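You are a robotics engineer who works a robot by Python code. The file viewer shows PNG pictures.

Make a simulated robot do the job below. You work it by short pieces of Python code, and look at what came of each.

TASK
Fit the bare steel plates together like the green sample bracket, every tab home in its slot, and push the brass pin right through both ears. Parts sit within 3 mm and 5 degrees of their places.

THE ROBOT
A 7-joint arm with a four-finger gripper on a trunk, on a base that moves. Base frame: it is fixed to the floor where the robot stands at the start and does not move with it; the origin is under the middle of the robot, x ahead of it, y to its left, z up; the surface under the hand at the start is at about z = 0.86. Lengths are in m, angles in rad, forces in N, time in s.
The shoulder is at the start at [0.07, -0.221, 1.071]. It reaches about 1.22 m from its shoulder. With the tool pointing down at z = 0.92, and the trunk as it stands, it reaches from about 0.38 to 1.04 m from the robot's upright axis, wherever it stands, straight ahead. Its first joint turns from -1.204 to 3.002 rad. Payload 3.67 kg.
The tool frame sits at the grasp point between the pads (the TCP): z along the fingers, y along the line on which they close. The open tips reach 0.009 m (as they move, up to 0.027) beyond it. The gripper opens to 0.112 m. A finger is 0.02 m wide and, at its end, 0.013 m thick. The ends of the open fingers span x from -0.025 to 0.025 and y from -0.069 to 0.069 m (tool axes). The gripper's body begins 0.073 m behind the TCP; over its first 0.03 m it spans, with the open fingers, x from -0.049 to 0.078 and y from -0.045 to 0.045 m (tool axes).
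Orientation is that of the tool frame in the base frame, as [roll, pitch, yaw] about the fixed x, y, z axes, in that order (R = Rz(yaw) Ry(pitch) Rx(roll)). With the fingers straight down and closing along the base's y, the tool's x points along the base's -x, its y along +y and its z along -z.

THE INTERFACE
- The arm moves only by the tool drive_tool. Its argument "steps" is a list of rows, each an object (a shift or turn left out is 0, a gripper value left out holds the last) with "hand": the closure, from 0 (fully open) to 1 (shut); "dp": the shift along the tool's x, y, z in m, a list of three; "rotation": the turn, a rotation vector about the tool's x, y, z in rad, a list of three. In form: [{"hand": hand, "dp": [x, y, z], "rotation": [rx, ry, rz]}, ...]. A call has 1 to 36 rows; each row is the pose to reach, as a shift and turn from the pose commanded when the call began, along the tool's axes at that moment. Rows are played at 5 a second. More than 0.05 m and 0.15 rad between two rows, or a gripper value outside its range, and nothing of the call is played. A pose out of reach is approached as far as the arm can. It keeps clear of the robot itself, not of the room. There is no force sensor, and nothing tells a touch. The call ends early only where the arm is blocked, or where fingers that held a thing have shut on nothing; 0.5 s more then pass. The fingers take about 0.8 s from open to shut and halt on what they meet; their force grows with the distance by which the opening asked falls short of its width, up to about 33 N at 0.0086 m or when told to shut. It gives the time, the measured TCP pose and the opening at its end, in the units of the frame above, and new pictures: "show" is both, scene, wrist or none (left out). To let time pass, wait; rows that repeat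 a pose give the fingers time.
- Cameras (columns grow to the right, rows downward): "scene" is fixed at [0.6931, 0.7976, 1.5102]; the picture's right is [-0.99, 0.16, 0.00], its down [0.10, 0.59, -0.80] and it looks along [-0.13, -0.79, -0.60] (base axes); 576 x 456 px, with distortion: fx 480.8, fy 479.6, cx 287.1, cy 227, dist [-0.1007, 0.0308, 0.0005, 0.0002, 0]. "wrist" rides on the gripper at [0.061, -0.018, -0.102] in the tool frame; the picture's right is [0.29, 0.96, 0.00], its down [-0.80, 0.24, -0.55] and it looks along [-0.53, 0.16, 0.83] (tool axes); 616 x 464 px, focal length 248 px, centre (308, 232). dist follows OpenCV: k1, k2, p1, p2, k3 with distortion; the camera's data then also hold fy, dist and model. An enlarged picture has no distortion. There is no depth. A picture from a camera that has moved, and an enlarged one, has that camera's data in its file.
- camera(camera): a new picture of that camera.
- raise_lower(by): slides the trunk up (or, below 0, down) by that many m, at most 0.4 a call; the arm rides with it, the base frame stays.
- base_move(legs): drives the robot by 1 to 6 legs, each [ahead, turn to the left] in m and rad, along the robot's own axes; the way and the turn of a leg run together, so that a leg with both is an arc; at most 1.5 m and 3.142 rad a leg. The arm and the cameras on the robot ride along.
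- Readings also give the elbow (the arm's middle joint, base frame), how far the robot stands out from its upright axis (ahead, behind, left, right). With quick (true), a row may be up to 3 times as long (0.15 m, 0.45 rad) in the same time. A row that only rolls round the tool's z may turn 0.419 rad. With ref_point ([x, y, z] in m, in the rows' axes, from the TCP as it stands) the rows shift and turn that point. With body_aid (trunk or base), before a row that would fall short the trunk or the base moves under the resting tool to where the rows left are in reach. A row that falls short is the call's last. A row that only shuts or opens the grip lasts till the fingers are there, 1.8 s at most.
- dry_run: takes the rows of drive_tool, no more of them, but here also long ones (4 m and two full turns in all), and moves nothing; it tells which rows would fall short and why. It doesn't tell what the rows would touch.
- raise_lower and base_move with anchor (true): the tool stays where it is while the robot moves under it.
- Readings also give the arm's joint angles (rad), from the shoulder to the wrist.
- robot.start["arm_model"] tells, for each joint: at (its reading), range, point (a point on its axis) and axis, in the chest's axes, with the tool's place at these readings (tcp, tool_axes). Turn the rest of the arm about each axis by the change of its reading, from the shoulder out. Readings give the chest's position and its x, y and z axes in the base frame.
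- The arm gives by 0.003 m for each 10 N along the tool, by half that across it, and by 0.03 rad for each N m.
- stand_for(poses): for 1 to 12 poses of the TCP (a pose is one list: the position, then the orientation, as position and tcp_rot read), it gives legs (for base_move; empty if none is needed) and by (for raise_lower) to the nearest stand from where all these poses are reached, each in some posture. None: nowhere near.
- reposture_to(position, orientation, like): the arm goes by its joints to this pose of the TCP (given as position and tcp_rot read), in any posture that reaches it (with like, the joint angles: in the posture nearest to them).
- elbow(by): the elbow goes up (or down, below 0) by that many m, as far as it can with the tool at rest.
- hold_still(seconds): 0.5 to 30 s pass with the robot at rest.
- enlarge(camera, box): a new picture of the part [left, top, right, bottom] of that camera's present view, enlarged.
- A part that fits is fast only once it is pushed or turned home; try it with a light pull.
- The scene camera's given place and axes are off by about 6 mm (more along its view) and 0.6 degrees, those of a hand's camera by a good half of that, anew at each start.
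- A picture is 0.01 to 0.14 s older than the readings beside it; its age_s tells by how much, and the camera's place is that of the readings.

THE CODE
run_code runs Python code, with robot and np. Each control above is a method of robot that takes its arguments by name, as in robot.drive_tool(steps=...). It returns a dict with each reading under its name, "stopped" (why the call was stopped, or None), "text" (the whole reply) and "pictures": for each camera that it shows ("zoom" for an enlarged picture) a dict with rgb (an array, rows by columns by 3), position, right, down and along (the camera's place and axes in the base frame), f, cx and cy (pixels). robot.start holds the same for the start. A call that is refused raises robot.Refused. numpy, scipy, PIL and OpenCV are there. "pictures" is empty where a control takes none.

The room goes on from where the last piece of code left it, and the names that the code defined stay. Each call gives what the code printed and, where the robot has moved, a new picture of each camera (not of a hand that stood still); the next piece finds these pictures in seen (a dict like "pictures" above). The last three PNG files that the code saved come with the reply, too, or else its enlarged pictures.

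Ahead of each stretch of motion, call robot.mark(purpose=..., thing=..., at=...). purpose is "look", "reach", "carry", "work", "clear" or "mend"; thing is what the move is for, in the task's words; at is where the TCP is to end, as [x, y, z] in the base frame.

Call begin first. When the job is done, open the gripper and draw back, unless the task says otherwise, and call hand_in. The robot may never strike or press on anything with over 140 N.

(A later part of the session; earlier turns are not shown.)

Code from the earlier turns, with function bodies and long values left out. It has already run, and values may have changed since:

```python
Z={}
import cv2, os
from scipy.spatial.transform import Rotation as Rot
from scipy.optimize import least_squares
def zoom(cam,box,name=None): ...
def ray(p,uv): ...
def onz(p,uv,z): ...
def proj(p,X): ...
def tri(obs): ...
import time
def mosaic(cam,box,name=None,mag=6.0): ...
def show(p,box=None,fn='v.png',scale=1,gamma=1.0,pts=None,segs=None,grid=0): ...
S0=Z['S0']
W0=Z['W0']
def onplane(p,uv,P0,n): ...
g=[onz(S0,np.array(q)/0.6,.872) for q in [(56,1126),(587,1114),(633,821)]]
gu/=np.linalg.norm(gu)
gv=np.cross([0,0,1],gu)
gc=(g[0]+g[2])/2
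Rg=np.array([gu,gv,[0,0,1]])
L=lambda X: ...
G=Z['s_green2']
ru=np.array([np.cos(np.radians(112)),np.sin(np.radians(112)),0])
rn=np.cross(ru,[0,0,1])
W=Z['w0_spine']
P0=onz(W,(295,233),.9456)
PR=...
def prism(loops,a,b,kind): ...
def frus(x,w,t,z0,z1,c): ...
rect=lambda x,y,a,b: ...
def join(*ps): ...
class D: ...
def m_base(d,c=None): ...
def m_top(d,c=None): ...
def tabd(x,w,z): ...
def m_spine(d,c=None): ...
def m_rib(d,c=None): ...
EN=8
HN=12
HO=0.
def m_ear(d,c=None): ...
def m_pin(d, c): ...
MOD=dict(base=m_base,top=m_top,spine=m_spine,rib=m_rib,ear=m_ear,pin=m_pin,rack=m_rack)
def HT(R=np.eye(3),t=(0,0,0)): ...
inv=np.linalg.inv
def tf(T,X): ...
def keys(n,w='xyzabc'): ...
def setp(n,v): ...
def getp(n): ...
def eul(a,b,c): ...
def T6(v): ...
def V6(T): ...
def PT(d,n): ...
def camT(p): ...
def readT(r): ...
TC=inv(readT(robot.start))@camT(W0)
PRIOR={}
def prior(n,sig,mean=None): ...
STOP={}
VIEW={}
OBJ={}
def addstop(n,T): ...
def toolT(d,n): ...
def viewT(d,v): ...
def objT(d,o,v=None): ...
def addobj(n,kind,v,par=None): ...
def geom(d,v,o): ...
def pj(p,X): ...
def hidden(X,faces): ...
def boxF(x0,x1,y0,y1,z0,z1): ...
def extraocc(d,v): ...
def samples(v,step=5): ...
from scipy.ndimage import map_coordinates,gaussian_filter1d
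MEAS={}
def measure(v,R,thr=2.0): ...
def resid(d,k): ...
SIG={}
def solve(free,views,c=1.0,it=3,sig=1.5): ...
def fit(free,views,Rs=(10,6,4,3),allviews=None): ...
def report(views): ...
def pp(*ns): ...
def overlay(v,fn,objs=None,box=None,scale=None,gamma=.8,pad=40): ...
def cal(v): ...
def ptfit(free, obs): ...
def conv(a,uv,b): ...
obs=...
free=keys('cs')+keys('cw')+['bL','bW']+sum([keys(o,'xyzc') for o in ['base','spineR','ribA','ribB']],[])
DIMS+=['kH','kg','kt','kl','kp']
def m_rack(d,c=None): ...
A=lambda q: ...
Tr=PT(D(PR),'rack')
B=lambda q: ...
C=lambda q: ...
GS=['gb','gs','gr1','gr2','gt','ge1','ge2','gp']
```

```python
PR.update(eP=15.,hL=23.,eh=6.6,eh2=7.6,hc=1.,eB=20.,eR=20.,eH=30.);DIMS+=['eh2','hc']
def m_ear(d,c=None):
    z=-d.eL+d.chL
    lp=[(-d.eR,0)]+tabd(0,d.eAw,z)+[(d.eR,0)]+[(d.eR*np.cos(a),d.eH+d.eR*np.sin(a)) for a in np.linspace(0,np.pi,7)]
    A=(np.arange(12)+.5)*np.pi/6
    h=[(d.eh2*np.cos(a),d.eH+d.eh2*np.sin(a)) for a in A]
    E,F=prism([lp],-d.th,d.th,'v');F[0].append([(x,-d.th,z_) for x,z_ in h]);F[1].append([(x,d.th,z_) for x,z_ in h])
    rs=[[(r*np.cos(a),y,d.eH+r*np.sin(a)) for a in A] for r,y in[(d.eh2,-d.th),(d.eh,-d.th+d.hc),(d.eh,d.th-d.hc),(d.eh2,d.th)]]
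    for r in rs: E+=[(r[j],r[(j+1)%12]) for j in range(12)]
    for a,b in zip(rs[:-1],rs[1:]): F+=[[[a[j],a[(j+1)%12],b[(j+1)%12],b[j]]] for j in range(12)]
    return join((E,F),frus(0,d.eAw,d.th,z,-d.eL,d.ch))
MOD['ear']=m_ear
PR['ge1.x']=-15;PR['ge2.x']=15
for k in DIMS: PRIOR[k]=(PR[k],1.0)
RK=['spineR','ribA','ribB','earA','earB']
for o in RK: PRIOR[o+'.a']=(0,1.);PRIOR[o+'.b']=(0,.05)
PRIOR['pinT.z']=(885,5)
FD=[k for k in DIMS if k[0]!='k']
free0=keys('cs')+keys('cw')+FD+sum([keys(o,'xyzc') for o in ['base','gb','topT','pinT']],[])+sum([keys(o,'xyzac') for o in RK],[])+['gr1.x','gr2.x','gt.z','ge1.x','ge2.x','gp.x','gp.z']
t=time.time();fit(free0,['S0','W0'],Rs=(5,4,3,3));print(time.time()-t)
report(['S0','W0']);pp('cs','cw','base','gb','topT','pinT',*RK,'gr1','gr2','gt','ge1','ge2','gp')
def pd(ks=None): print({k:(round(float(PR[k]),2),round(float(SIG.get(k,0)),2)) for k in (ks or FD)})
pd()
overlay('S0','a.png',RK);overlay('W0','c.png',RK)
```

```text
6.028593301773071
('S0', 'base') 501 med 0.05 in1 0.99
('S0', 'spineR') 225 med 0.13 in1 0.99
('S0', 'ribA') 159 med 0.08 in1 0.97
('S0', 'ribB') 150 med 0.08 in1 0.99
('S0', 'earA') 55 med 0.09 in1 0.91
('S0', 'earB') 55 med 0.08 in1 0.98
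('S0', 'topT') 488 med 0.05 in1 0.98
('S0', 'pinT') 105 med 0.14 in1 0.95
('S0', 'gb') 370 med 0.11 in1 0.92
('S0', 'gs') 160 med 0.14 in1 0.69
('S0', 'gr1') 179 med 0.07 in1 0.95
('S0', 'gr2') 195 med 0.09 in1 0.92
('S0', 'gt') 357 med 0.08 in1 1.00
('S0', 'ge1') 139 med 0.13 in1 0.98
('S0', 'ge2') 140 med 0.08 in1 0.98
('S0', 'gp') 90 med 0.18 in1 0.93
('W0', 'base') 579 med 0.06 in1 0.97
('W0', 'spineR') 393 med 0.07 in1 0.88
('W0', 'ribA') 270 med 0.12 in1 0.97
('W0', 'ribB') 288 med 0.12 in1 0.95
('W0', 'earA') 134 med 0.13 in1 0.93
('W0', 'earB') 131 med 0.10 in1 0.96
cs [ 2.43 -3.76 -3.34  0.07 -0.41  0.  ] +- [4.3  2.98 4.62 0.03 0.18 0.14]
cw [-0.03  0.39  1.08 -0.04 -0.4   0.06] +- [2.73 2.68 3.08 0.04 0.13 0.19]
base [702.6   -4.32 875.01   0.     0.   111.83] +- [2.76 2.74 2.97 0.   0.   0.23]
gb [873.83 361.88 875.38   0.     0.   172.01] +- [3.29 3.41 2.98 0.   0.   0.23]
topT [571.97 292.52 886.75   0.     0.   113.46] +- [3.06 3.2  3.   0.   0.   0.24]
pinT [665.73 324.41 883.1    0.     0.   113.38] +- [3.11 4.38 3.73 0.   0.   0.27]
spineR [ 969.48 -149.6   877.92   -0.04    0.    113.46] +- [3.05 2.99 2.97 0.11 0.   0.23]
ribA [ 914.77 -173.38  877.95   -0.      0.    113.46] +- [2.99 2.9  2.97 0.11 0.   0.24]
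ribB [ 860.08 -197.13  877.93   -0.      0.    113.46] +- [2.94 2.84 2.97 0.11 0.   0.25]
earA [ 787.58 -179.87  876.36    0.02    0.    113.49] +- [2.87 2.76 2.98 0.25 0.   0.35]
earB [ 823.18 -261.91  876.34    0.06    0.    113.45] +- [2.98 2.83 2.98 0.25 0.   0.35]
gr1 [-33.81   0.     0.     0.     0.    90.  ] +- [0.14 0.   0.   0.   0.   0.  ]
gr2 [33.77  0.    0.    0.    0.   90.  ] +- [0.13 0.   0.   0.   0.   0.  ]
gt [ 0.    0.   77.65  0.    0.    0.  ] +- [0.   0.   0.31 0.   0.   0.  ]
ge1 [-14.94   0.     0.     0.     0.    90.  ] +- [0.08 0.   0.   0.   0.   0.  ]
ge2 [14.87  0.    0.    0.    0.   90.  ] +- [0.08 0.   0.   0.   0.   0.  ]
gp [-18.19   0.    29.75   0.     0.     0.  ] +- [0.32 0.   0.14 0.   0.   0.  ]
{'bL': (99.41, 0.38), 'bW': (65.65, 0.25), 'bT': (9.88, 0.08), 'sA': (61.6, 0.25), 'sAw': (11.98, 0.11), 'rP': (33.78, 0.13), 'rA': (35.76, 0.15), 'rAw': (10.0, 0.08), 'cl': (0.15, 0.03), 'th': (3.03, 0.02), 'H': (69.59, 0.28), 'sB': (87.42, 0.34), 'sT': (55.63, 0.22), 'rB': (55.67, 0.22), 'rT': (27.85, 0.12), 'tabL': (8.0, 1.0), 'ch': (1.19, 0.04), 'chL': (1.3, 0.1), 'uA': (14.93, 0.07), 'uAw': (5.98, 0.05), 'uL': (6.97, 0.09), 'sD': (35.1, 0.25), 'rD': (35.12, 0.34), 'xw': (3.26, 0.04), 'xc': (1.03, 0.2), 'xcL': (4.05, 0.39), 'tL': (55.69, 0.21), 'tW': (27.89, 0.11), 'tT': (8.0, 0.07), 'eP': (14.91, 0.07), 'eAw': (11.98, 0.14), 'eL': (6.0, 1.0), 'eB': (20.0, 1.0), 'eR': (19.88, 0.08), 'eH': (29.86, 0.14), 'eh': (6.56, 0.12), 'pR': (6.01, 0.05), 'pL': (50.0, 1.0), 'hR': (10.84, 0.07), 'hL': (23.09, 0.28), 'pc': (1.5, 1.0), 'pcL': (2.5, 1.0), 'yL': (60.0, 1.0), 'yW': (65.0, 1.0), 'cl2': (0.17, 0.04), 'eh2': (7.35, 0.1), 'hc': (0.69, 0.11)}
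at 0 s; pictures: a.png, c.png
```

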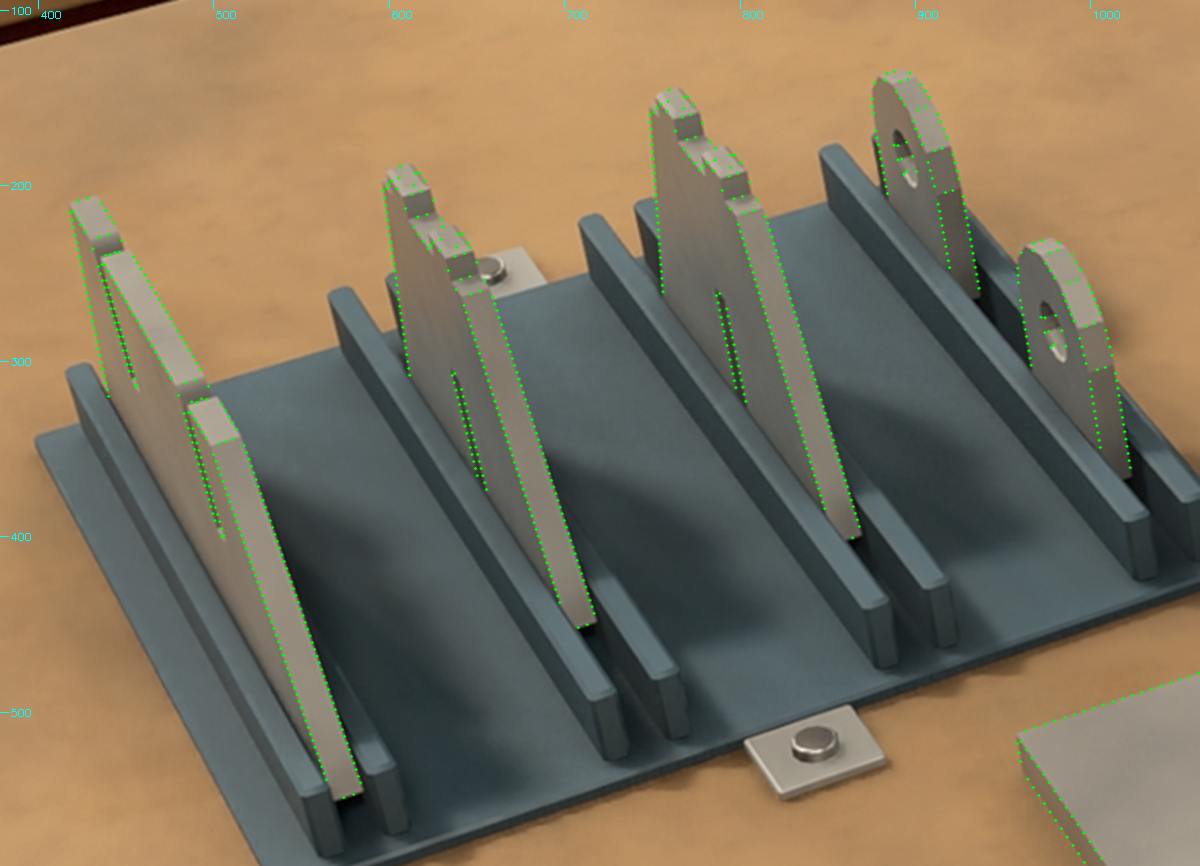

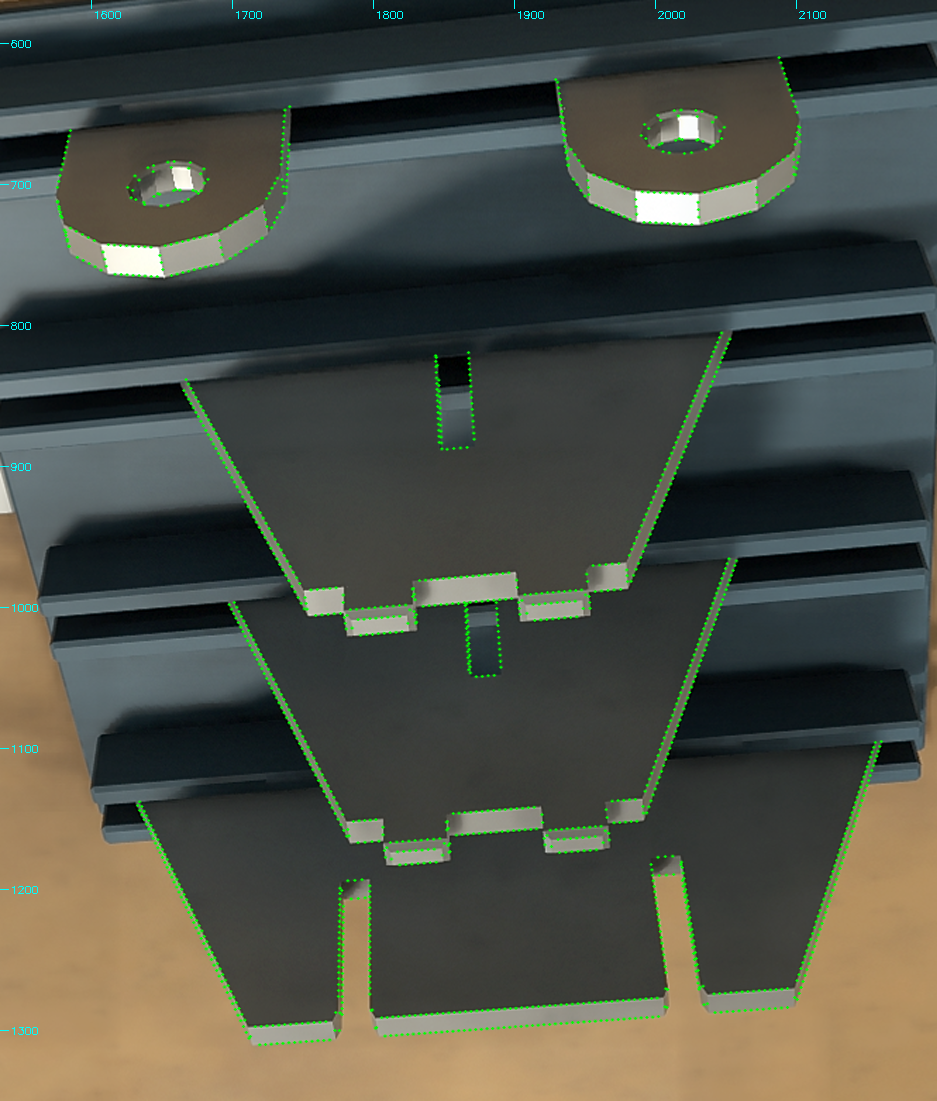

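```python
NOM=dict(bL=100,bW=66,sA=62,rP=34,rA=36,H=70,sB=88,sT=56,rB=56,rT=28,uA=15,tL=56,tW=28,eP=15,eR=20,eH=30)
for k,x in NOM.items(): PRIOR[k]=(x,0.2)
PR.update(tabL=8.5,eL=7.,pL=51.);PRIOR.update(tabL=(8.5,1),eL=(7,1),pL=(50,2))
fit(free0,['S0','W0'],Rs=(3,3));pp('cs','cw','base','gb','topT','pinT',*RK);pd()
show(W0,[540,140,1140,1040],'a.png',1.2,grid=50,gamma=.6);show(W0,[2200,580,2950,1500],'b.png',1.2,grid=50,gamma=.6)
```

```text
cs [ 2.89 -2.14 -9.07  0.07 -0.4   0.01] +- [4.3  2.84 2.93 0.03 0.18 0.14]
cw [-0.76  0.29  0.61 -0.05 -0.4   0.07] +- [2.69 2.68 3.05 0.04 0.13 0.19]
base [703.02  -3.48 873.35   0.     0.   111.83] +- [2.76 2.7  2.82 0.   0.   0.23]
gb [875.3  364.87 873.75   0.     0.   172.01] +- [3.18 2.91 2.83 0.   0.   0.23]
topT [571.66 295.15 885.19   0.     0.   113.46] +- [3.05 2.79 2.87 0.   0.   0.23]
pinT [666.02 327.92 882.47   0.     0.   113.37] +- [3.11 3.9  3.72 0.   0.   0.27]
spineR [ 971.45 -149.64  876.28   -0.03    0.    113.45] +- [2.82 2.99 2.83 0.12 0.   0.23]
ribA [ 916.41 -173.56  876.31   -0.      0.    113.45] +- [2.83 2.9  2.83 0.11 0.   0.24]
ribB [ 861.4  -197.44  876.29   -0.      0.    113.46] +- [2.85 2.83 2.82 0.11 0.   0.24]
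earA [ 788.48 -180.06  874.71    0.02    0.    113.49] +- [2.83 2.75 2.83 0.25 0.   0.35]
earB [ 824.28 -262.6   874.69    0.06    0.    113.44] +- [2.92 2.79 2.83 0.25 0.   0.35]
{'bL': (100.0, 0.1), 'bW': (66.04, 0.07), 'bT': (9.94, 0.07), 'sA': (61.97, 0.1), 'sAw': (12.05, 0.1), 'rP': (33.98, 0.04), 'rA': (35.97, 0.08), 'rAw': (10.06, 0.08), 'cl': (0.15, 0.03), 'th': (3.05, 0.01), 'H': (70.01, 0.11), 'sB': (87.93, 0.1), 'sT': (55.97, 0.09), 'rB': (55.99, 0.08), 'rT': (28.02, 0.06), 'tabL': (8.5, 1.0), 'ch': (1.2, 0.04), 'chL': (1.31, 0.1), 'uA': (15.01, 0.04), 'uAw': (6.02, 0.04), 'uL': (7.01, 0.08), 'sD': (35.29, 0.22), 'rD': (35.31, 0.32), 'xw': (3.28, 0.04), 'xc': (1.04, 0.2), 'xcL': (4.06, 0.39), 'tL': (56.01, 0.06), 'tW': (28.05, 0.04), 'tT': (8.05, 0.07), 'eP': (15.0, 0.04), 'eAw': (12.05, 0.14), 'eL': (7.0, 1.0), 'eB': (20.0, 1.0), 'eR': (20.0, 0.04), 'eH': (30.03, 0.08), 'eh': (6.6, 0.12), 'pR': (6.04, 0.04), 'pL': (50.0, 2.0), 'hR': (10.9, 0.06), 'hL': (23.18, 0.27), 'pc': (1.5, 1.0), 'pcL': (2.5, 1.0), 'yL': (60.0, 1.0), 'yW': (65.0, 1.0), 'cl2': (0.17, 0.04), 'eh2': (7.39, 0.1), 'hc': (0.7, 0.11)}
at 0 s; pictures: a.png, b.png
```

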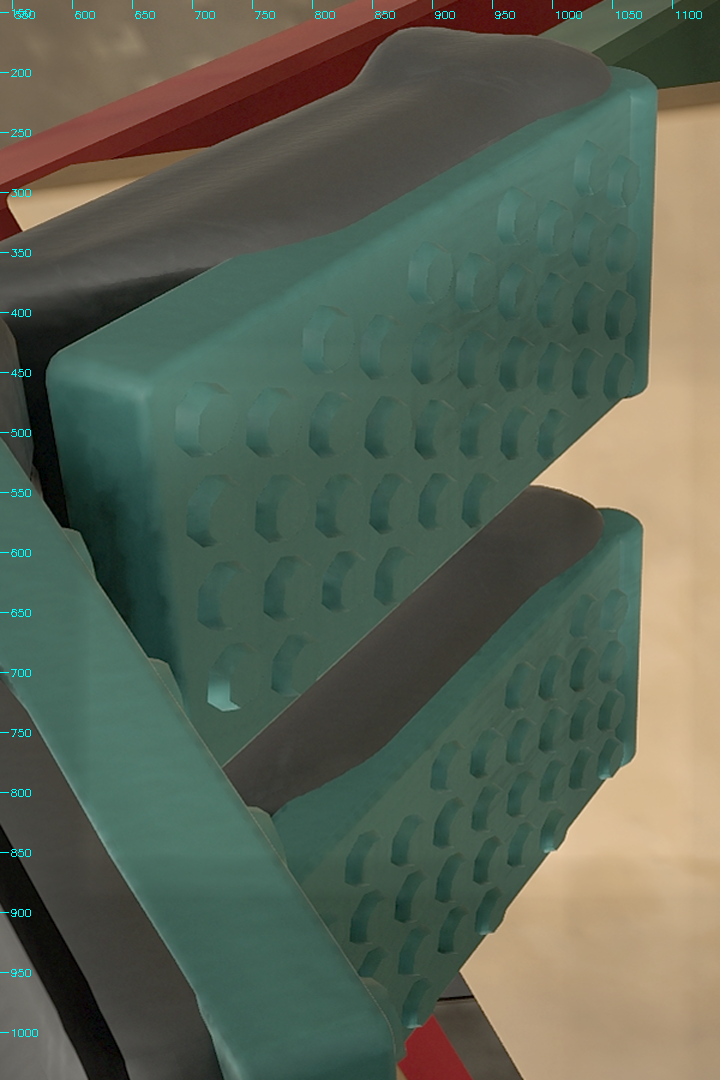

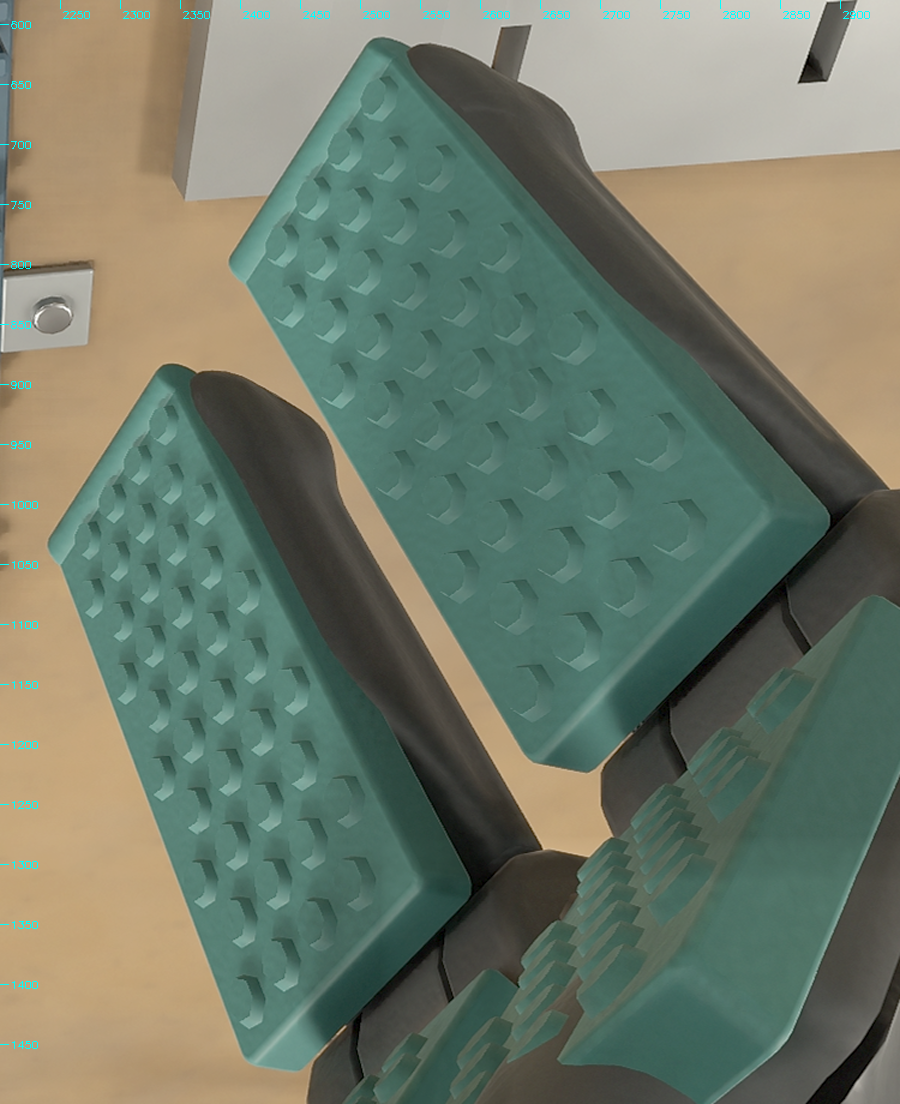

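```python
def toolray(v,uv):
    p=Z[v];T=TC@PT(D(PR),'cw');d=T[:3,:3]@np.array([(uv[0]-p['cx'])/p['f'],(uv[1]-p['cy'])/p['f'],1]);return T[:3,3],d
def ony(v,uv,y): o,d=toolray(v,uv);return o+d*(y-o[1])/d[1]
for q in [(657,84),(647,390),(643,519),(636,760),(146,392)]: print('L',ony('W0',np.array(q)/1.2+[540,140],-56).round(1))
for q in [(370,38),(228,266),(163,364),(47,546),(765,513),(528,760),(418,884),(245,1062)]: print('R',ony('W0',np.array(q)/1.2+[2200,580],56).round(1))
def down(x,y,z,yaw): return T6([x,y,z,180,0,yaw])
def rowsrel(Tc,Ts,hands=None):
    out=[]
    for i,T in enumerate(Ts):
        d=inv(Tc)@T;r=dict(dp=[float(x) for x in d[:3,3]/1000],rotation=[float(x) for x in Rot.from_matrix(d[:3,:3]).as_rotvec()])
        if hands is not None and hands[i] is not None: r['hand']=float(hands[i])
        out.append(r)
    return out
CMD=readT(robot.start)
r=robot.dry_run(steps=rowsrel(CMD,[down(971,-150,1010,113.5),down(971,-150,945,113.5),down(703,-3,1000,112),down(703,-3,940,112),down(703,-3,1000,202),down(572,295,900,113),down(666,328,900,113)]))
print(r['text'])
```

```text
L [ 23.8 -56.   -3.1]
L [  5.3 -56.   -3.1]
L [ -3.6 -56.   -3. ]
L [-22.9 -56.   -2.8]
L [ 24.9 -56.  -46.3]
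R [19.2 56.   9.3]
R [-1.2 56.   8.7]
R [-11.4  56.    8.9]
R [-32.2  56.    8.8]
R [ 19.6  56.  -38.3]
R [  0.3  56.  -38.2]
R [-10.7  56.  -38.5]
R [-30.1  56.  -38.2]
every row is in reach
at 0 s; pictures: scene, wrist
```

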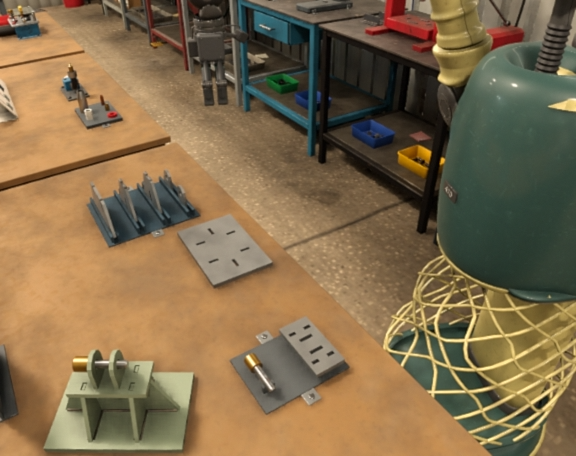

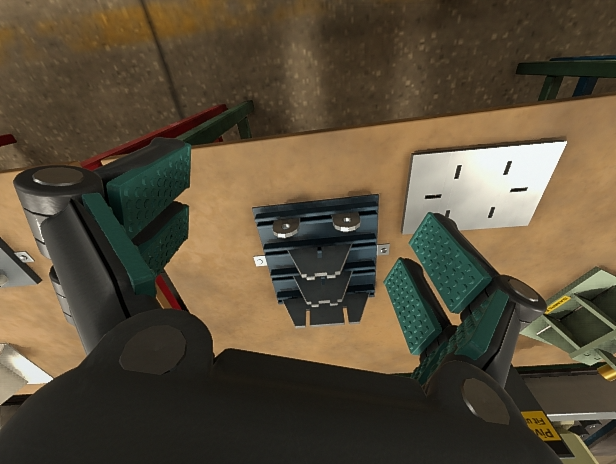

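```python
LOG=[]
def plan(T0,T1,via=(),rad=30,vmax=230.,acc=450.,wmax=0.68,rot=(0,1),vend=None,slow=()):
    # blended path from T0 to T1 by the via points (mm); the turn happens between the path shares rot
    P=[T0[:3,3]]+[np.array(v,float) for v in via]+[T1[:3,3]];pts=[P[0]]
    rads=rad if hasattr(rad,'__len__') else [rad]*len(via)
    for i in range(1,len(P)-1):
        a,b=P[i-1]-P[i],P[i+1]-P[i];la,lb=np.linalg.norm(a),np.linalg.norm(b)
        ra,rb=rads[i-1] if hasattr(rads[i-1],'__len__') else (rads[i-1],)*2
        A=P[i]+a/la*min(ra,la*(1 if i==1 else .5));B=P[i]+b/lb*min(rb,lb*(1 if i==len(P)-2 else .5))
        pts+=[(1-t)**2*A+2*t*(1-t)*P[i]+t*t*B for t in np.linspace(0,1,30)]
    pts=np.array(pts+[P[-1]]);s=np.r_[0,np.cumsum(np.linalg.norm(np.diff(pts,axis=0),axis=1)+1e-6)];Ltot=s[-1]
    ss=np.linspace(0,Ltot,600);X=np.array([np.interp(ss,s,pts[:,k]) for k in range(3)]).T
    rv=Rot.from_matrix(T0[:3,:3].T@T1[:3,:3]).as_rotvec();u=np.clip((ss/Ltot-rot[0])/(rot[1]-rot[0]),0,1)
    w=np.clip(np.minimum(u,1-u)/.15,0,1);fr=np.cumsum(w);fr/=fr[-1]
    ds=ss[1];v=np.minimum(vmax,wmax/np.maximum(np.gradient(fr,ds)*np.linalg.norm(rv),1e-9))
    for a,b,vv in slow:
        a=a if a>=0 else Ltot+a;b=b if b>0 else Ltot+b;m=(ss>=a)&(ss<=b);v[m]=np.minimum(v[m],vv)
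    v[0]=v[-1]=0
    for i in range(1,600): v[i]=min(v[i],np.sqrt(v[i-1]**2+2*acc*ds))
    for i in range(598,-1,-1): v[i]=min(v[i],np.sqrt(v[i+1]**2+2*acc*.6*ds))
    t=np.r_[0,np.cumsum(2*ds/(v[1:]+v[:-1]))];n=max(1,int(np.ceil(t[-1]/.2)));out=[]
    for k in range(1,n+1):
        tk=t[-1]*k/n;out.append(HT(T0[:3,:3]@Rot.from_rotvec(rv*np.interp(tk,t,fr)).as_matrix(),[np.interp(tk,t,X[:,j]) for j in range(3)]))
    return out
HAND=0.
def play(Ts,hands=None):
    global CMD,LAST,HAND
    r=robot.drive_tool(steps=rowsrel(CMD,Ts,hands));LAST=r;CMD=Ts[-1].copy()
    if hands is not None: HAND=[h for h in hands if h is not None][-1]
    T=readT(r);LOG.append((CMD.copy(),r))
    print('rows',len(Ts),'t',r['t'],'pos',T[:3,3].round(1),'read-cmd',(T[:3,3]-CMD[:3,3]).round(2),np.degrees(Rot.from_matrix(T[:3,:3]@CMD[:3,:3].T).as_rotvec()).round(2),'w',r['gripper_width'],'stopped',r['stopped'])
    if r['stopped']: print(r['text'])
    return r
def go(T1,hand=None,hspan=(0,.7),**kw):
    Ts=plan(CMD,T1,**kw);hs=None
    if hand is not None:
        u=np.clip((np.arange(1,len(Ts)+1)/len(Ts)-hspan[0])/(hspan[1]-hspan[0]),0,1);hs=list(HAND+(hand-HAND)*u)
    return play(Ts,hs)
def mark(purpose,thing,T): robot.mark(purpose=purpose,thing=thing,at=[round(float(x)/1000,4) for x in T[:3,3]])
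mark('reach','steel spine plate',down(971.4,-149.6,943,113.45))
r=go(down(971.4,-149.6,1000,113.45),via=[(971.4,-149.6,1070)],rad=[(200,70)],hand=.66,rot=(0,.9))
print(r['text'])
```

```text
rows 14 t 3.4 pos [ 972.8 -148.3  999.5] read-cmd [ 1.4  1.3 -0.5] [ 0.29 -0.23 -0.06] w 0.0382 stopped None
t: 3.4
position: [0.9728, -0.1483, 0.9995]
tcp_rot: [3.136, -0.003, 1.979]
gripper_width: 0.0382
joint angles: [2.196, -0.19, -0.206, 0.977, 0.297, -1.241, 1.098]
elbow: [0.5051, -0.13, 1.3422]
joints allow a turn about the tool's z of: [1.745, -4.538]
trunk travel left (down, up): [-0.519, 0.321]
robot x, y, heading: [-0.001, -0.0012, -0.001]
stands out: [1.021, 0.28, 0.3, 0.3]
chest position: [-0.0006, 0.0006, 1.071]
chest axes: [[1.0, 0.0001, -0.0002], [-0.0001, 1.0, 0.0002], [0.0002, -0.0002, 1.0]]
at 3 s; pictures: scene, wrist
```

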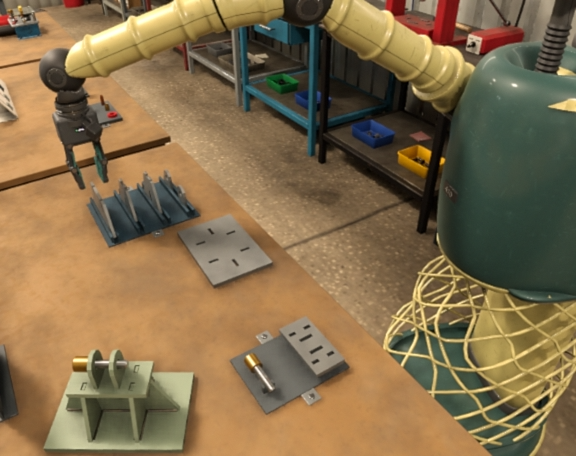

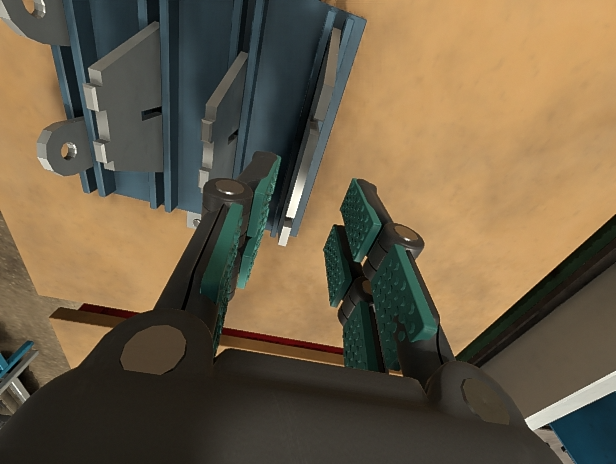

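```python
def snap(n,wbox=None,sbox=None,wobjs=None,sobjs=None,occ=(),wmag=6.):
    addstop(n,readT(LAST));OPEN[n]=LAST['gripper_width']*1000;CM[n]=CMD.copy()
    if wbox is not None:
        p=mosaic('wrist',wbox,'W'+n,wmag);VIEW['W'+n]=dict(stop=n,objs=list(wobjs),occ=list(occ))
        T=camT(p)@inv(TC);print('cam-derived tool minus reading',V6(inv(STOP[n])@T).round(2));STOP[n]=T
    if sbox is not None:
        mosaic('scene',sbox,'S'+n);VIEW['S'+n]=dict(stop=n,objs=list(sobjs),occ=list(occ))
OPEN={'0':111.9};CM={'0':readT(robot.start)}
snap('1',[0,0,440,320],[50,90,140,250],RK,['spineR','ribA'],['rack'])
overlay('W1','a.png');show(Z['S1'],None,'b.png',1,grid=100)
```

```text
cam-derived tool minus reading [-1.69  0.46  0.78  0.11 -0.14 -0.03]
at 3 s; pictures: a.png, b.png
```

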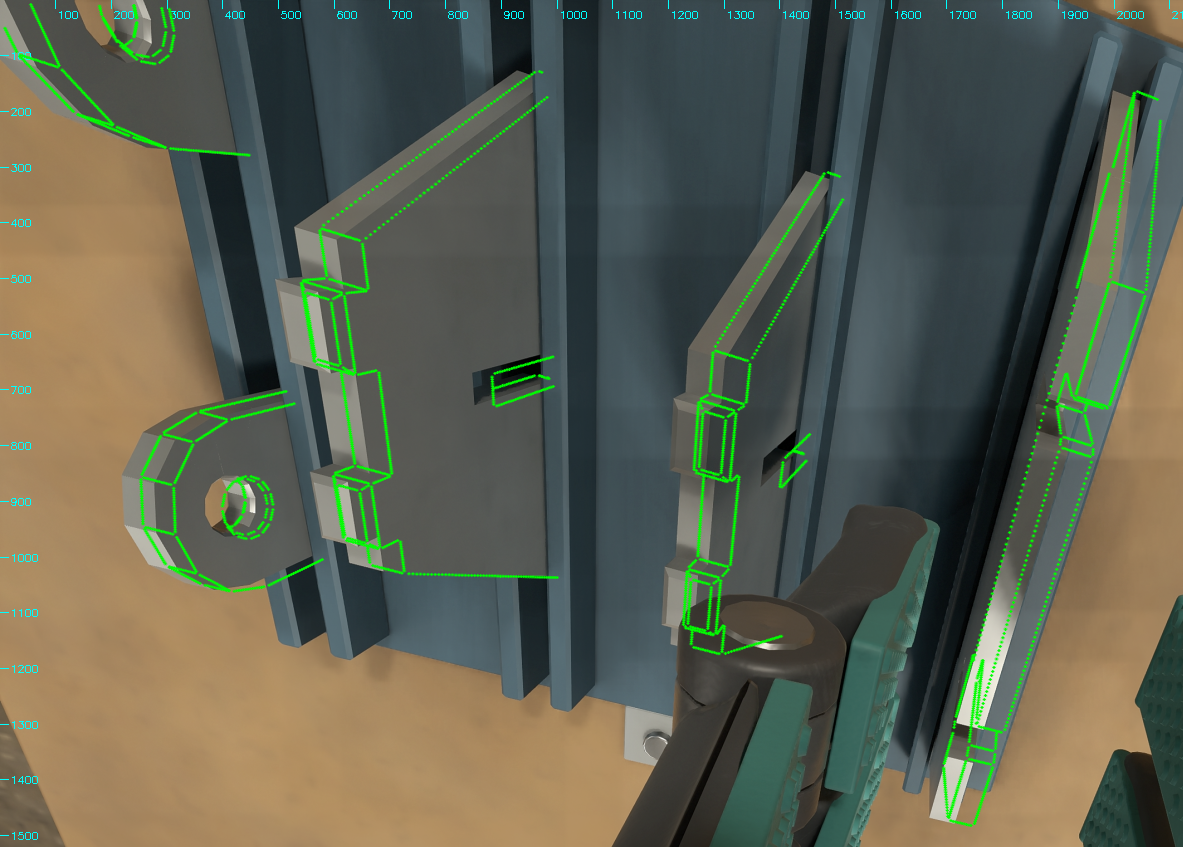

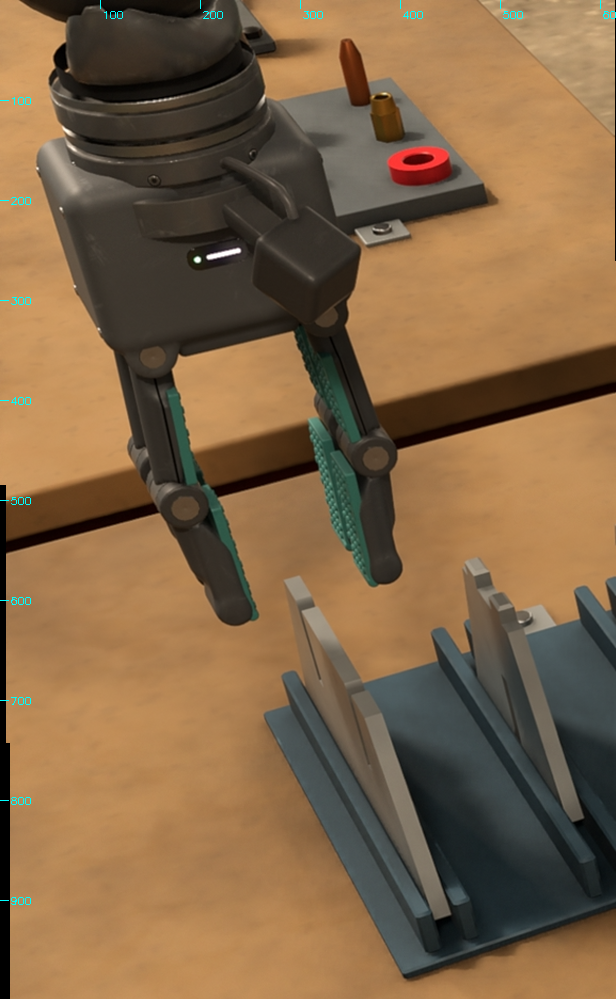

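```python
r=robot.camera(camera='wrist');print(r.keys());print(r['text'])
for p in [seen['wrist'],Z['W1'],r['pictures']['wrist']]: print(p['position'],p['right'],p['down'],p['along'])
VIEW['W1']['mask']=[[(1200,1070),(1420,1050),(1510,895),(1700,900),(1640,1300),(1560,1800),(950,1800),(1210,1300)]]
k=2125/1183
for kk in keys('n0')+keys('n1'): PRIOR[kk]=(0,.5 if kk[-1] in 'xyz' else .08)
sv=dict(PRIOR)
for kk in keys('n1'): PRIOR[kk]=(0,20)
ptfit(keys('n1'),[('W1','ribB',(28,3,70),np.array((294,227))*k),('W1','ribB',(56,3,0),np.array((517,70))*k),('W1','ribA',(56,3,0),np.array((806,171))*k),('W1','spineR',(88,3,0),np.array((1113,91))*k),('W1','spineR',(-56,3,70),np.array((930,818))*k),('W1','ribB',(-28,3,70),np.array((350,563))*k)])
fit(keys('n1'),['W1'],Rs=(6,4,3));pp('n1');report(['W1'])
PRIOR.update(sv)
VS=['S0','W0','W1','S1'];measure('S1',3)
solve(free0+keys('n0')+keys('n1'),VS,it=5);fit(free0+keys('n0')+keys('n1'),VS,Rs=(3,3))
report(['W1','S1']);pp('n0','n1','cs','cw','base','gb','topT','pinT',*RK);pd();print(TC@PT(D(PR),'cw'))
overlay('W1','a.png')
```

```text
dict_keys(['stopped', 'text', 'taken', 'pictures'])
taken
[ 0.9318 -0.1005  1.1007] [0.7642 0.645  0.0031] [ 0.5353 -0.6371  0.5546] [ 0.3598 -0.4221 -0.8321]
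[ 0.9318 -0.1005  1.1007] [0.7642 0.645  0.0031] [ 0.5353 -0.6371  0.5546] [ 0.3598 -0.4221 -0.8321]
[ 0.9318 -0.1005  1.1007] [0.7642 0.645  0.0031] [ 0.5353 -0.6371  0.5546] [ 0.3598 -0.4221 -0.8321]
ptfit px [ 1.1  0.2 -0.3  0.2 -0.2  0.4  0.7 -0.6 -0.4 -0.5 -1.2  0.3]
n1 [ 1.07  4.25 -0.87 -0.07  0.06 -0.01] +- [0.02 0.01 0.02 0.01 0.01 0.  ]
('W1', 'spineR') 711 med 0.17 in1 0.91
('W1', 'ribA') 478 med 0.24 in1 0.99
('W1', 'ribB') 711 med 0.22 in1 0.98
('W1', 'earA') 266 med 0.31 in1 0.80
('W1', 'earB') 365 med 0.22 in1 0.94
('W1', 'spineR') 541 med 0.09 in1 0.98
('W1', 'ribA') 513 med 0.07 in1 0.99
('W1', 'ribB') 720 med 0.06 in1 0.99
('W1', 'earA') 269 med 0.24 in1 0.78
('W1', 'earB') 363 med 0.14 in1 0.93
('S1', 'spineR') 248 med 0.18 in1 0.96
('S1', 'ribA') 159 med 0.09 in1 0.97
n0 [ 0.06 -0.07  0.41  0.03 -0.02  0.02] +- [0.49 0.5  0.37 0.06 0.06 0.06]
n1 [ 0.    0.1  -0.41 -0.02  0.02  0.  ] +- [0.5  0.49 0.37 0.06 0.06 0.06]
cs [ 4.92 -1.56 -9.87  0.08 -0.33  0.06] +- [3.91 2.47 2.38 0.03 0.15 0.12]
cw [ 1.73 -1.49 -1.56 -0.02 -0.41  0.15] +- [1.02 1.7  2.4  0.06 0.12 0.16]
base [699.99  -2.03 873.77   0.     0.   111.74] +- [1.49 1.03 2.79 0.   0.   0.19]
gb [872.81 365.82 873.88   0.     0.   171.93] +- [2.64 1.05 2.79 0.   0.   0.19]
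topT [569.09 296.59 885.45   0.     0.   113.37] +- [2.43 1.56 2.83 0.   0.   0.2 ]
pinT [663.47 329.1  882.54   0.     0.   113.29] +- [2.53 3.07 3.71 0.   0.   0.23]
spineR [ 968.17 -148.6   876.63   -0.04    0.    113.39] +- [1.07 0.72 2.79 0.04 0.   0.19]
ribA [ 913.12 -172.4   876.64   -0.01    0.    113.38] +- [1.   0.68 2.79 0.04 0.   0.19]
ribB [ 858.09 -196.19  876.63   -0.02    0.    113.38] +- [0.95 0.7  2.79 0.05 0.   0.19]
earA [ 785.19 -178.72  875.1    -0.01    0.    113.39] +- [1.   0.8  2.79 0.1  0.   0.25]
earB [ 820.89 -261.29  875.09   -0.02    0.    113.38] +- [0.8  0.72 2.79 0.09 0.   0.21]
{'bL': (99.99, 0.1), 'bW': (66.02, 0.07), 'bT': (9.93, 0.07), 'sA': (61.96, 0.1), 'sAw': (12.03, 0.1), 'rP': (33.97, 0.04), 'rA': (35.96, 0.07), 'rAw': (10.03, 0.07), 'cl': (0.17, 0.02), 'th': (3.03, 0.01), 'H': (70.03, 0.09), 'sB': (87.96, 0.09), 'sT': (55.97, 0.06), 'rB': (56.0, 0.06), 'rT': (28.0, 0.03), 'tabL': (8.11, 0.47), 'ch': (1.22, 0.01), 'chL': (1.21, 0.02), 'uA': (14.99, 0.02), 'uAw': (6.02, 0.01), 'uL': (6.98, 0.03), 'sD': (35.28, 0.19), 'rD': (35.29, 0.11), 'xw': (3.26, 0.02), 'xc': (1.2, 0.04), 'xcL': (2.64, 0.23), 'tL': (56.01, 0.06), 'tW': (28.05, 0.04), 'tT': (8.04, 0.07), 'eP': (15.0, 0.04), 'eAw': (12.03, 0.14), 'eL': (7.0, 1.0), 'eB': (20.0, 1.0), 'eR': (20.01, 0.03), 'eH': (30.02, 0.08), 'eh': (6.58, 0.03), 'pR': (6.04, 0.04), 'pL': (50.0, 2.0), 'hR': (10.9, 0.06), 'hL': (23.19, 0.27), 'pc': (1.5, 1.0), 'pcL': (2.5, 1.0), 'yL': (60.0, 1.0), 'yW': (65.0, 1.0), 'cl2': (0.18, 0.03), 'eh2': (7.32, 0.03), 'hc': (0.69, 0.03)}
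[[   0.2822   -0.7975   -0.5332   64.4305]
 [   0.9593    0.2376    0.1524  -17.6502]
 [   0.0051   -0.5546    0.8321 -102.4831]
 [   0.        0.        0.        1.    ]]
at 3 s; pictures: a.png
```

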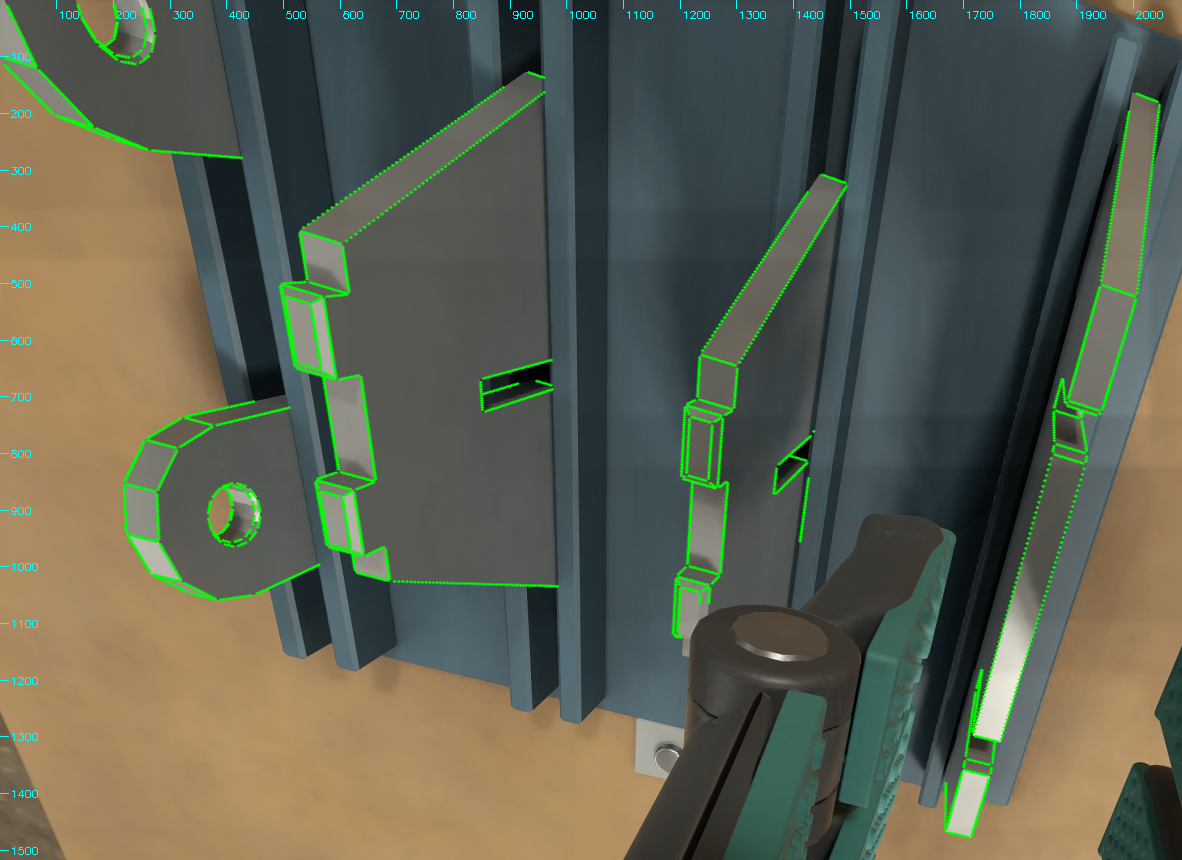

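```python
mosaic('wrist',[100,300,520,440],'W1b');VIEW['W1b']=dict(stop='1',objs=[])
show(Z['W1'],[1150,850,2700,1900],'a.png',.8,grid=100,gamma=.7);show(Z['S1'],[100,280,430,650],'b.png',3,grid=50,gamma=.7);show(Z['W1b'],None,'c.png',.5,grid=100,gamma=.7)
```

```text
at 3 s; pictures: a.png, b.png, c.png
```

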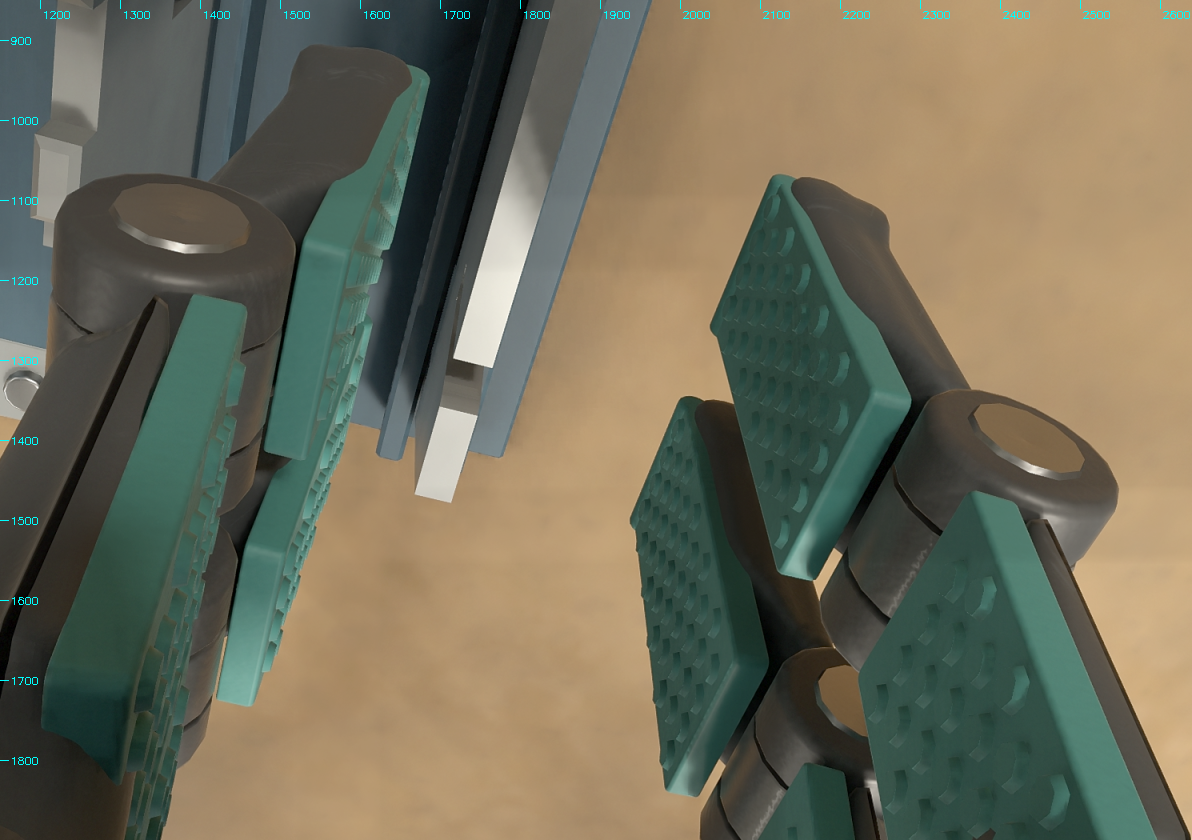

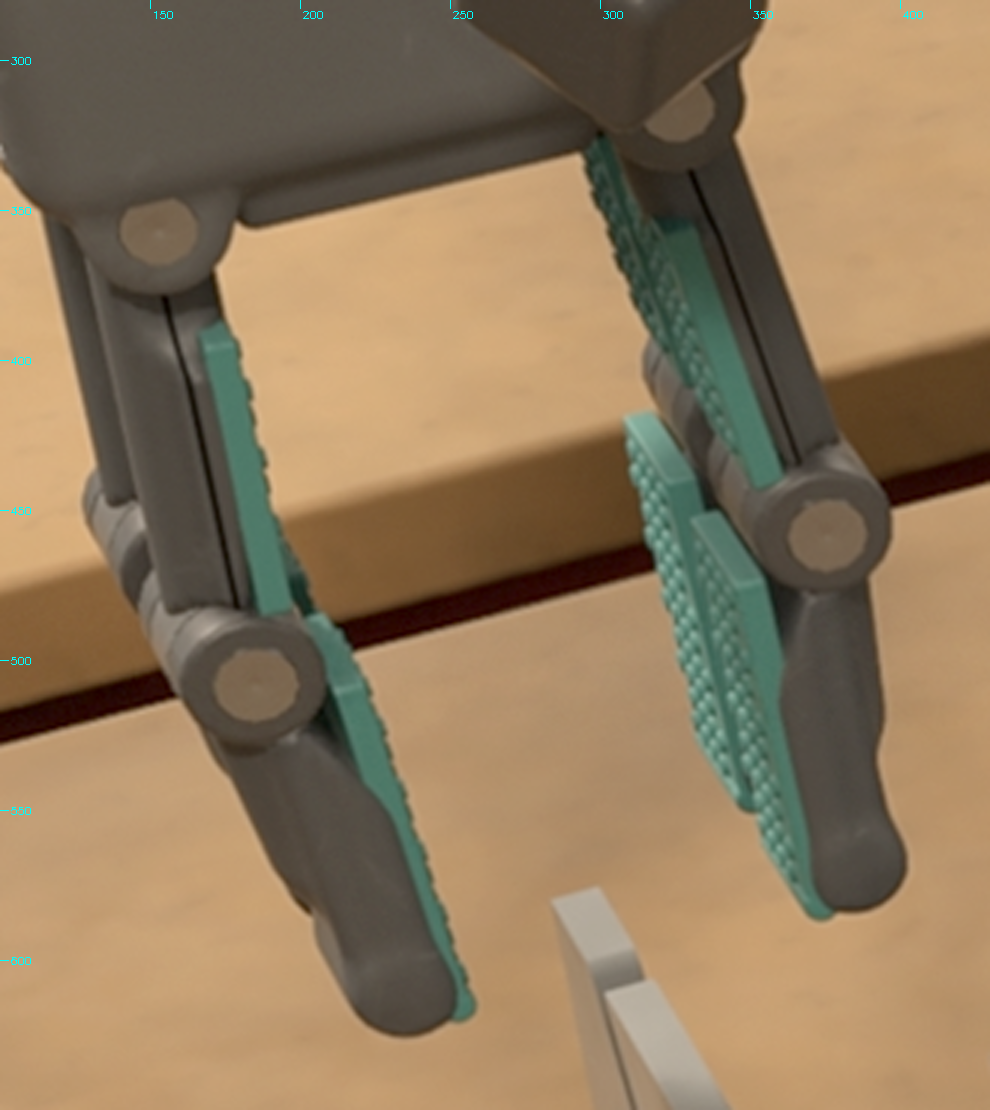

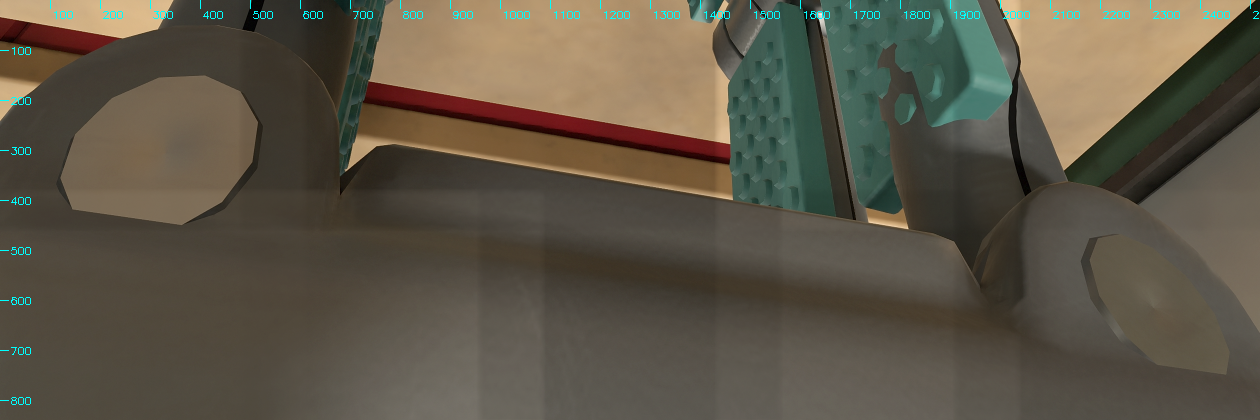

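```python
Tt=toolT(D(PR),'1')
wa=lambda q:np.array(q)/.8+[1150,850];sb=lambda q:np.array(q)/3+[100,280]
for n,v,w,s in [('knuckle L','W1',wa((182,214)),(827,535)),('knuckle R','W1',wa((1029,437)),(256,685)),('body L','W1b',np.array((168,150))*2,(677,106)),('body R','W1b',np.array((1153,299))*2,(158,231)),
  ('tip L near','W1',wa((429,70)),(815,919)),('tip R near','W1',wa((777,174)),(476,1015)),('padtop R near','W1',wa((872,398)),(363,682)),('padtop L near','W1',wa((345,256)),(729,586)),('padtop L near2','W1',wa((304,460)),(692,516)),('padtop L far','W1',wa((282,553)),(665,485)),('padtop L far2','W1',wa((254,707)),(624,418))]:
    X,e=tri([(cal(v),w),(cal('S1'),sb(s))]);print(n,tf(inv(Tt),X*1000).round(1),e)
print(V6(inv(Tt)@PT(D(PR),'spineR')))
```

```text
knuckle L [ 25.9 -33.4 -26.9] [0.02, 0.02]
knuckle R [ 25.7  30.8 -26.6] [0.05, 0.05]
body L [ 24.3 -29.6 -81.8] [0.22, 0.22]
body R [ 25.5  26.7 -82.1] [0.22, 0.22]
tip L near [ 24.6 -20.9  22. ] [0.26, 0.26]
tip R near [24.2 18.4 22.3] [0.1, 0.1]
padtop R near [ 23.5  19.7 -22.6] [0.05, 0.05]
padtop L near [ 23.7 -22.1 -22.6] [0.35, 0.35]
padtop L near2 [  5.3 -22.3 -23.2] [0.13, 0.13]
padtop L far [ -5.7 -22.2 -22.4] [0.2, 0.2]
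padtop L far2 [-24.6 -22.1 -22.9] [0.14, 0.14]
[   3.1397   -5.4133  122.4796 -179.8045   -0.0521    0.0289]
at 3 s; pictures: none, as the robot has not moved
```

```python
TC=TC.copy();TC[:3,3]=[61,-18.3,-102];GC=np.array([64.7,-16.35,-98.3])
for n in '01': STOP[n]=camT(Z['W'+n])@inv(TC)
t_=TC[:3,:3].T@(GC-TC[:3,3])
for kk,x in zip(keys('cw','xyz'),t_): PRIOR[kk]=(x,.15)
solve(free0+keys('n0')+keys('n1'),VS,it=4,c=50);solve(free0+keys('n0')+keys('n1'),VS,it=3);fit(free0+keys('n0')+keys('n1'),VS,Rs=(3,))
pp('n0','n1','cs','cw','base','gb','topT','pinT',*RK)
def err(n):
    T=toolT(D(PR),n);return np.r_[T[:3,3]-CM[n][:3,3],np.degrees(Rot.from_matrix(T[:3,:3]@CM[n][:3,:3].T).as_rotvec())]
def aim(T,e):
    if isinstance(e,str): e=err(e)
    return HT(Rot.from_rotvec(-np.radians(e[3:])).as_matrix()@T[:3,:3],T[:3,3]-e[:3])
print(err('0'),err('1'))
OT=lambda o,v=None:objT(D(PR),o,v)
Tg=OT('spineR')@down(0,0,67,0);print(V6(Tg))
mark('reach','steel spine plate',Tg)
Ta=aim(Tg,'1');Ts=plan(CMD,Ta,via=[Ta[:3,3]+[0,0,30]],rad=20,vmax=120)
r=play(Ts+[Ts[-1]],[HAND]*len(Ts)+[1.0])
```

```text
n0 [-0.42  0.19  0.33  0.02 -0.02  0.01] +- [0.42 0.46 0.37 0.06 0.06 0.06]
n1 [-0.05 -0.45 -0.37 -0.01  0.03  0.  ] +- [0.47 0.4  0.37 0.06 0.06 0.06]
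cs [ 5.17  2.42 -9.27  0.07 -0.31  0.07] +- [1.88 0.82 1.08 0.03 0.09 0.07]
cw [ 2.9  -4.5   1.44 -0.04 -0.46  0.17] +- [0.15 0.15 0.15 0.06 0.08 0.1 ]
base [699.66  -0.78 869.41   0.     0.   111.71] +- [0.55 0.47 0.48 0.   0.   0.11]
gb [872.77 367.47 869.81   0.     0.   171.9 ] +- [1.13 0.71 0.64 0.   0.   0.11]
topT [568.81 298.32 881.31   0.     0.   113.35] +- [1.03 0.87 0.77 0.   0.   0.12]
pinT [663.37 332.51 880.67   0.     0.   113.27] +- [1.08 2.71 3.45 0.   0.   0.17]
spineR [ 967.98 -147.6   872.36   -0.      0.    113.35] +- [0.45 0.51 0.48 0.05 0.   0.1 ]
ribA [ 912.9  -171.38  872.34   -0.      0.    113.35] +- [0.43 0.45 0.47 0.05 0.   0.11]
ribB [ 857.8  -195.17  872.33   -0.02    0.    113.34] +- [0.41 0.41 0.47 0.05 0.   0.11]
earA [ 784.83 -177.65  870.76    0.01    0.    113.36] +- [0.41 0.4  0.47 0.1  0.   0.19]
earB [ 820.52 -260.31  870.77   -0.02    0.    113.34] +- [0.42 0.4  0.48 0.09 0.   0.14]
[-0.4908 -0.216  -0.3181 -0.0163 -0.0163 -0.0077] [ 1.3714  0.382  -0.9002  0.1528 -0.1827 -0.0341]
[ 967.9762 -147.6012  939.3598  179.9984    0.      113.3459]
rows 6 t 5.9 pos [ 967.3 -146.9  939.4] read-cmd [ 0.7   1.08 -0.86] [-0.03 -0.04  0.07] w 0.0063 stopped None
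at 6 s; pictures: scene, wrist
```

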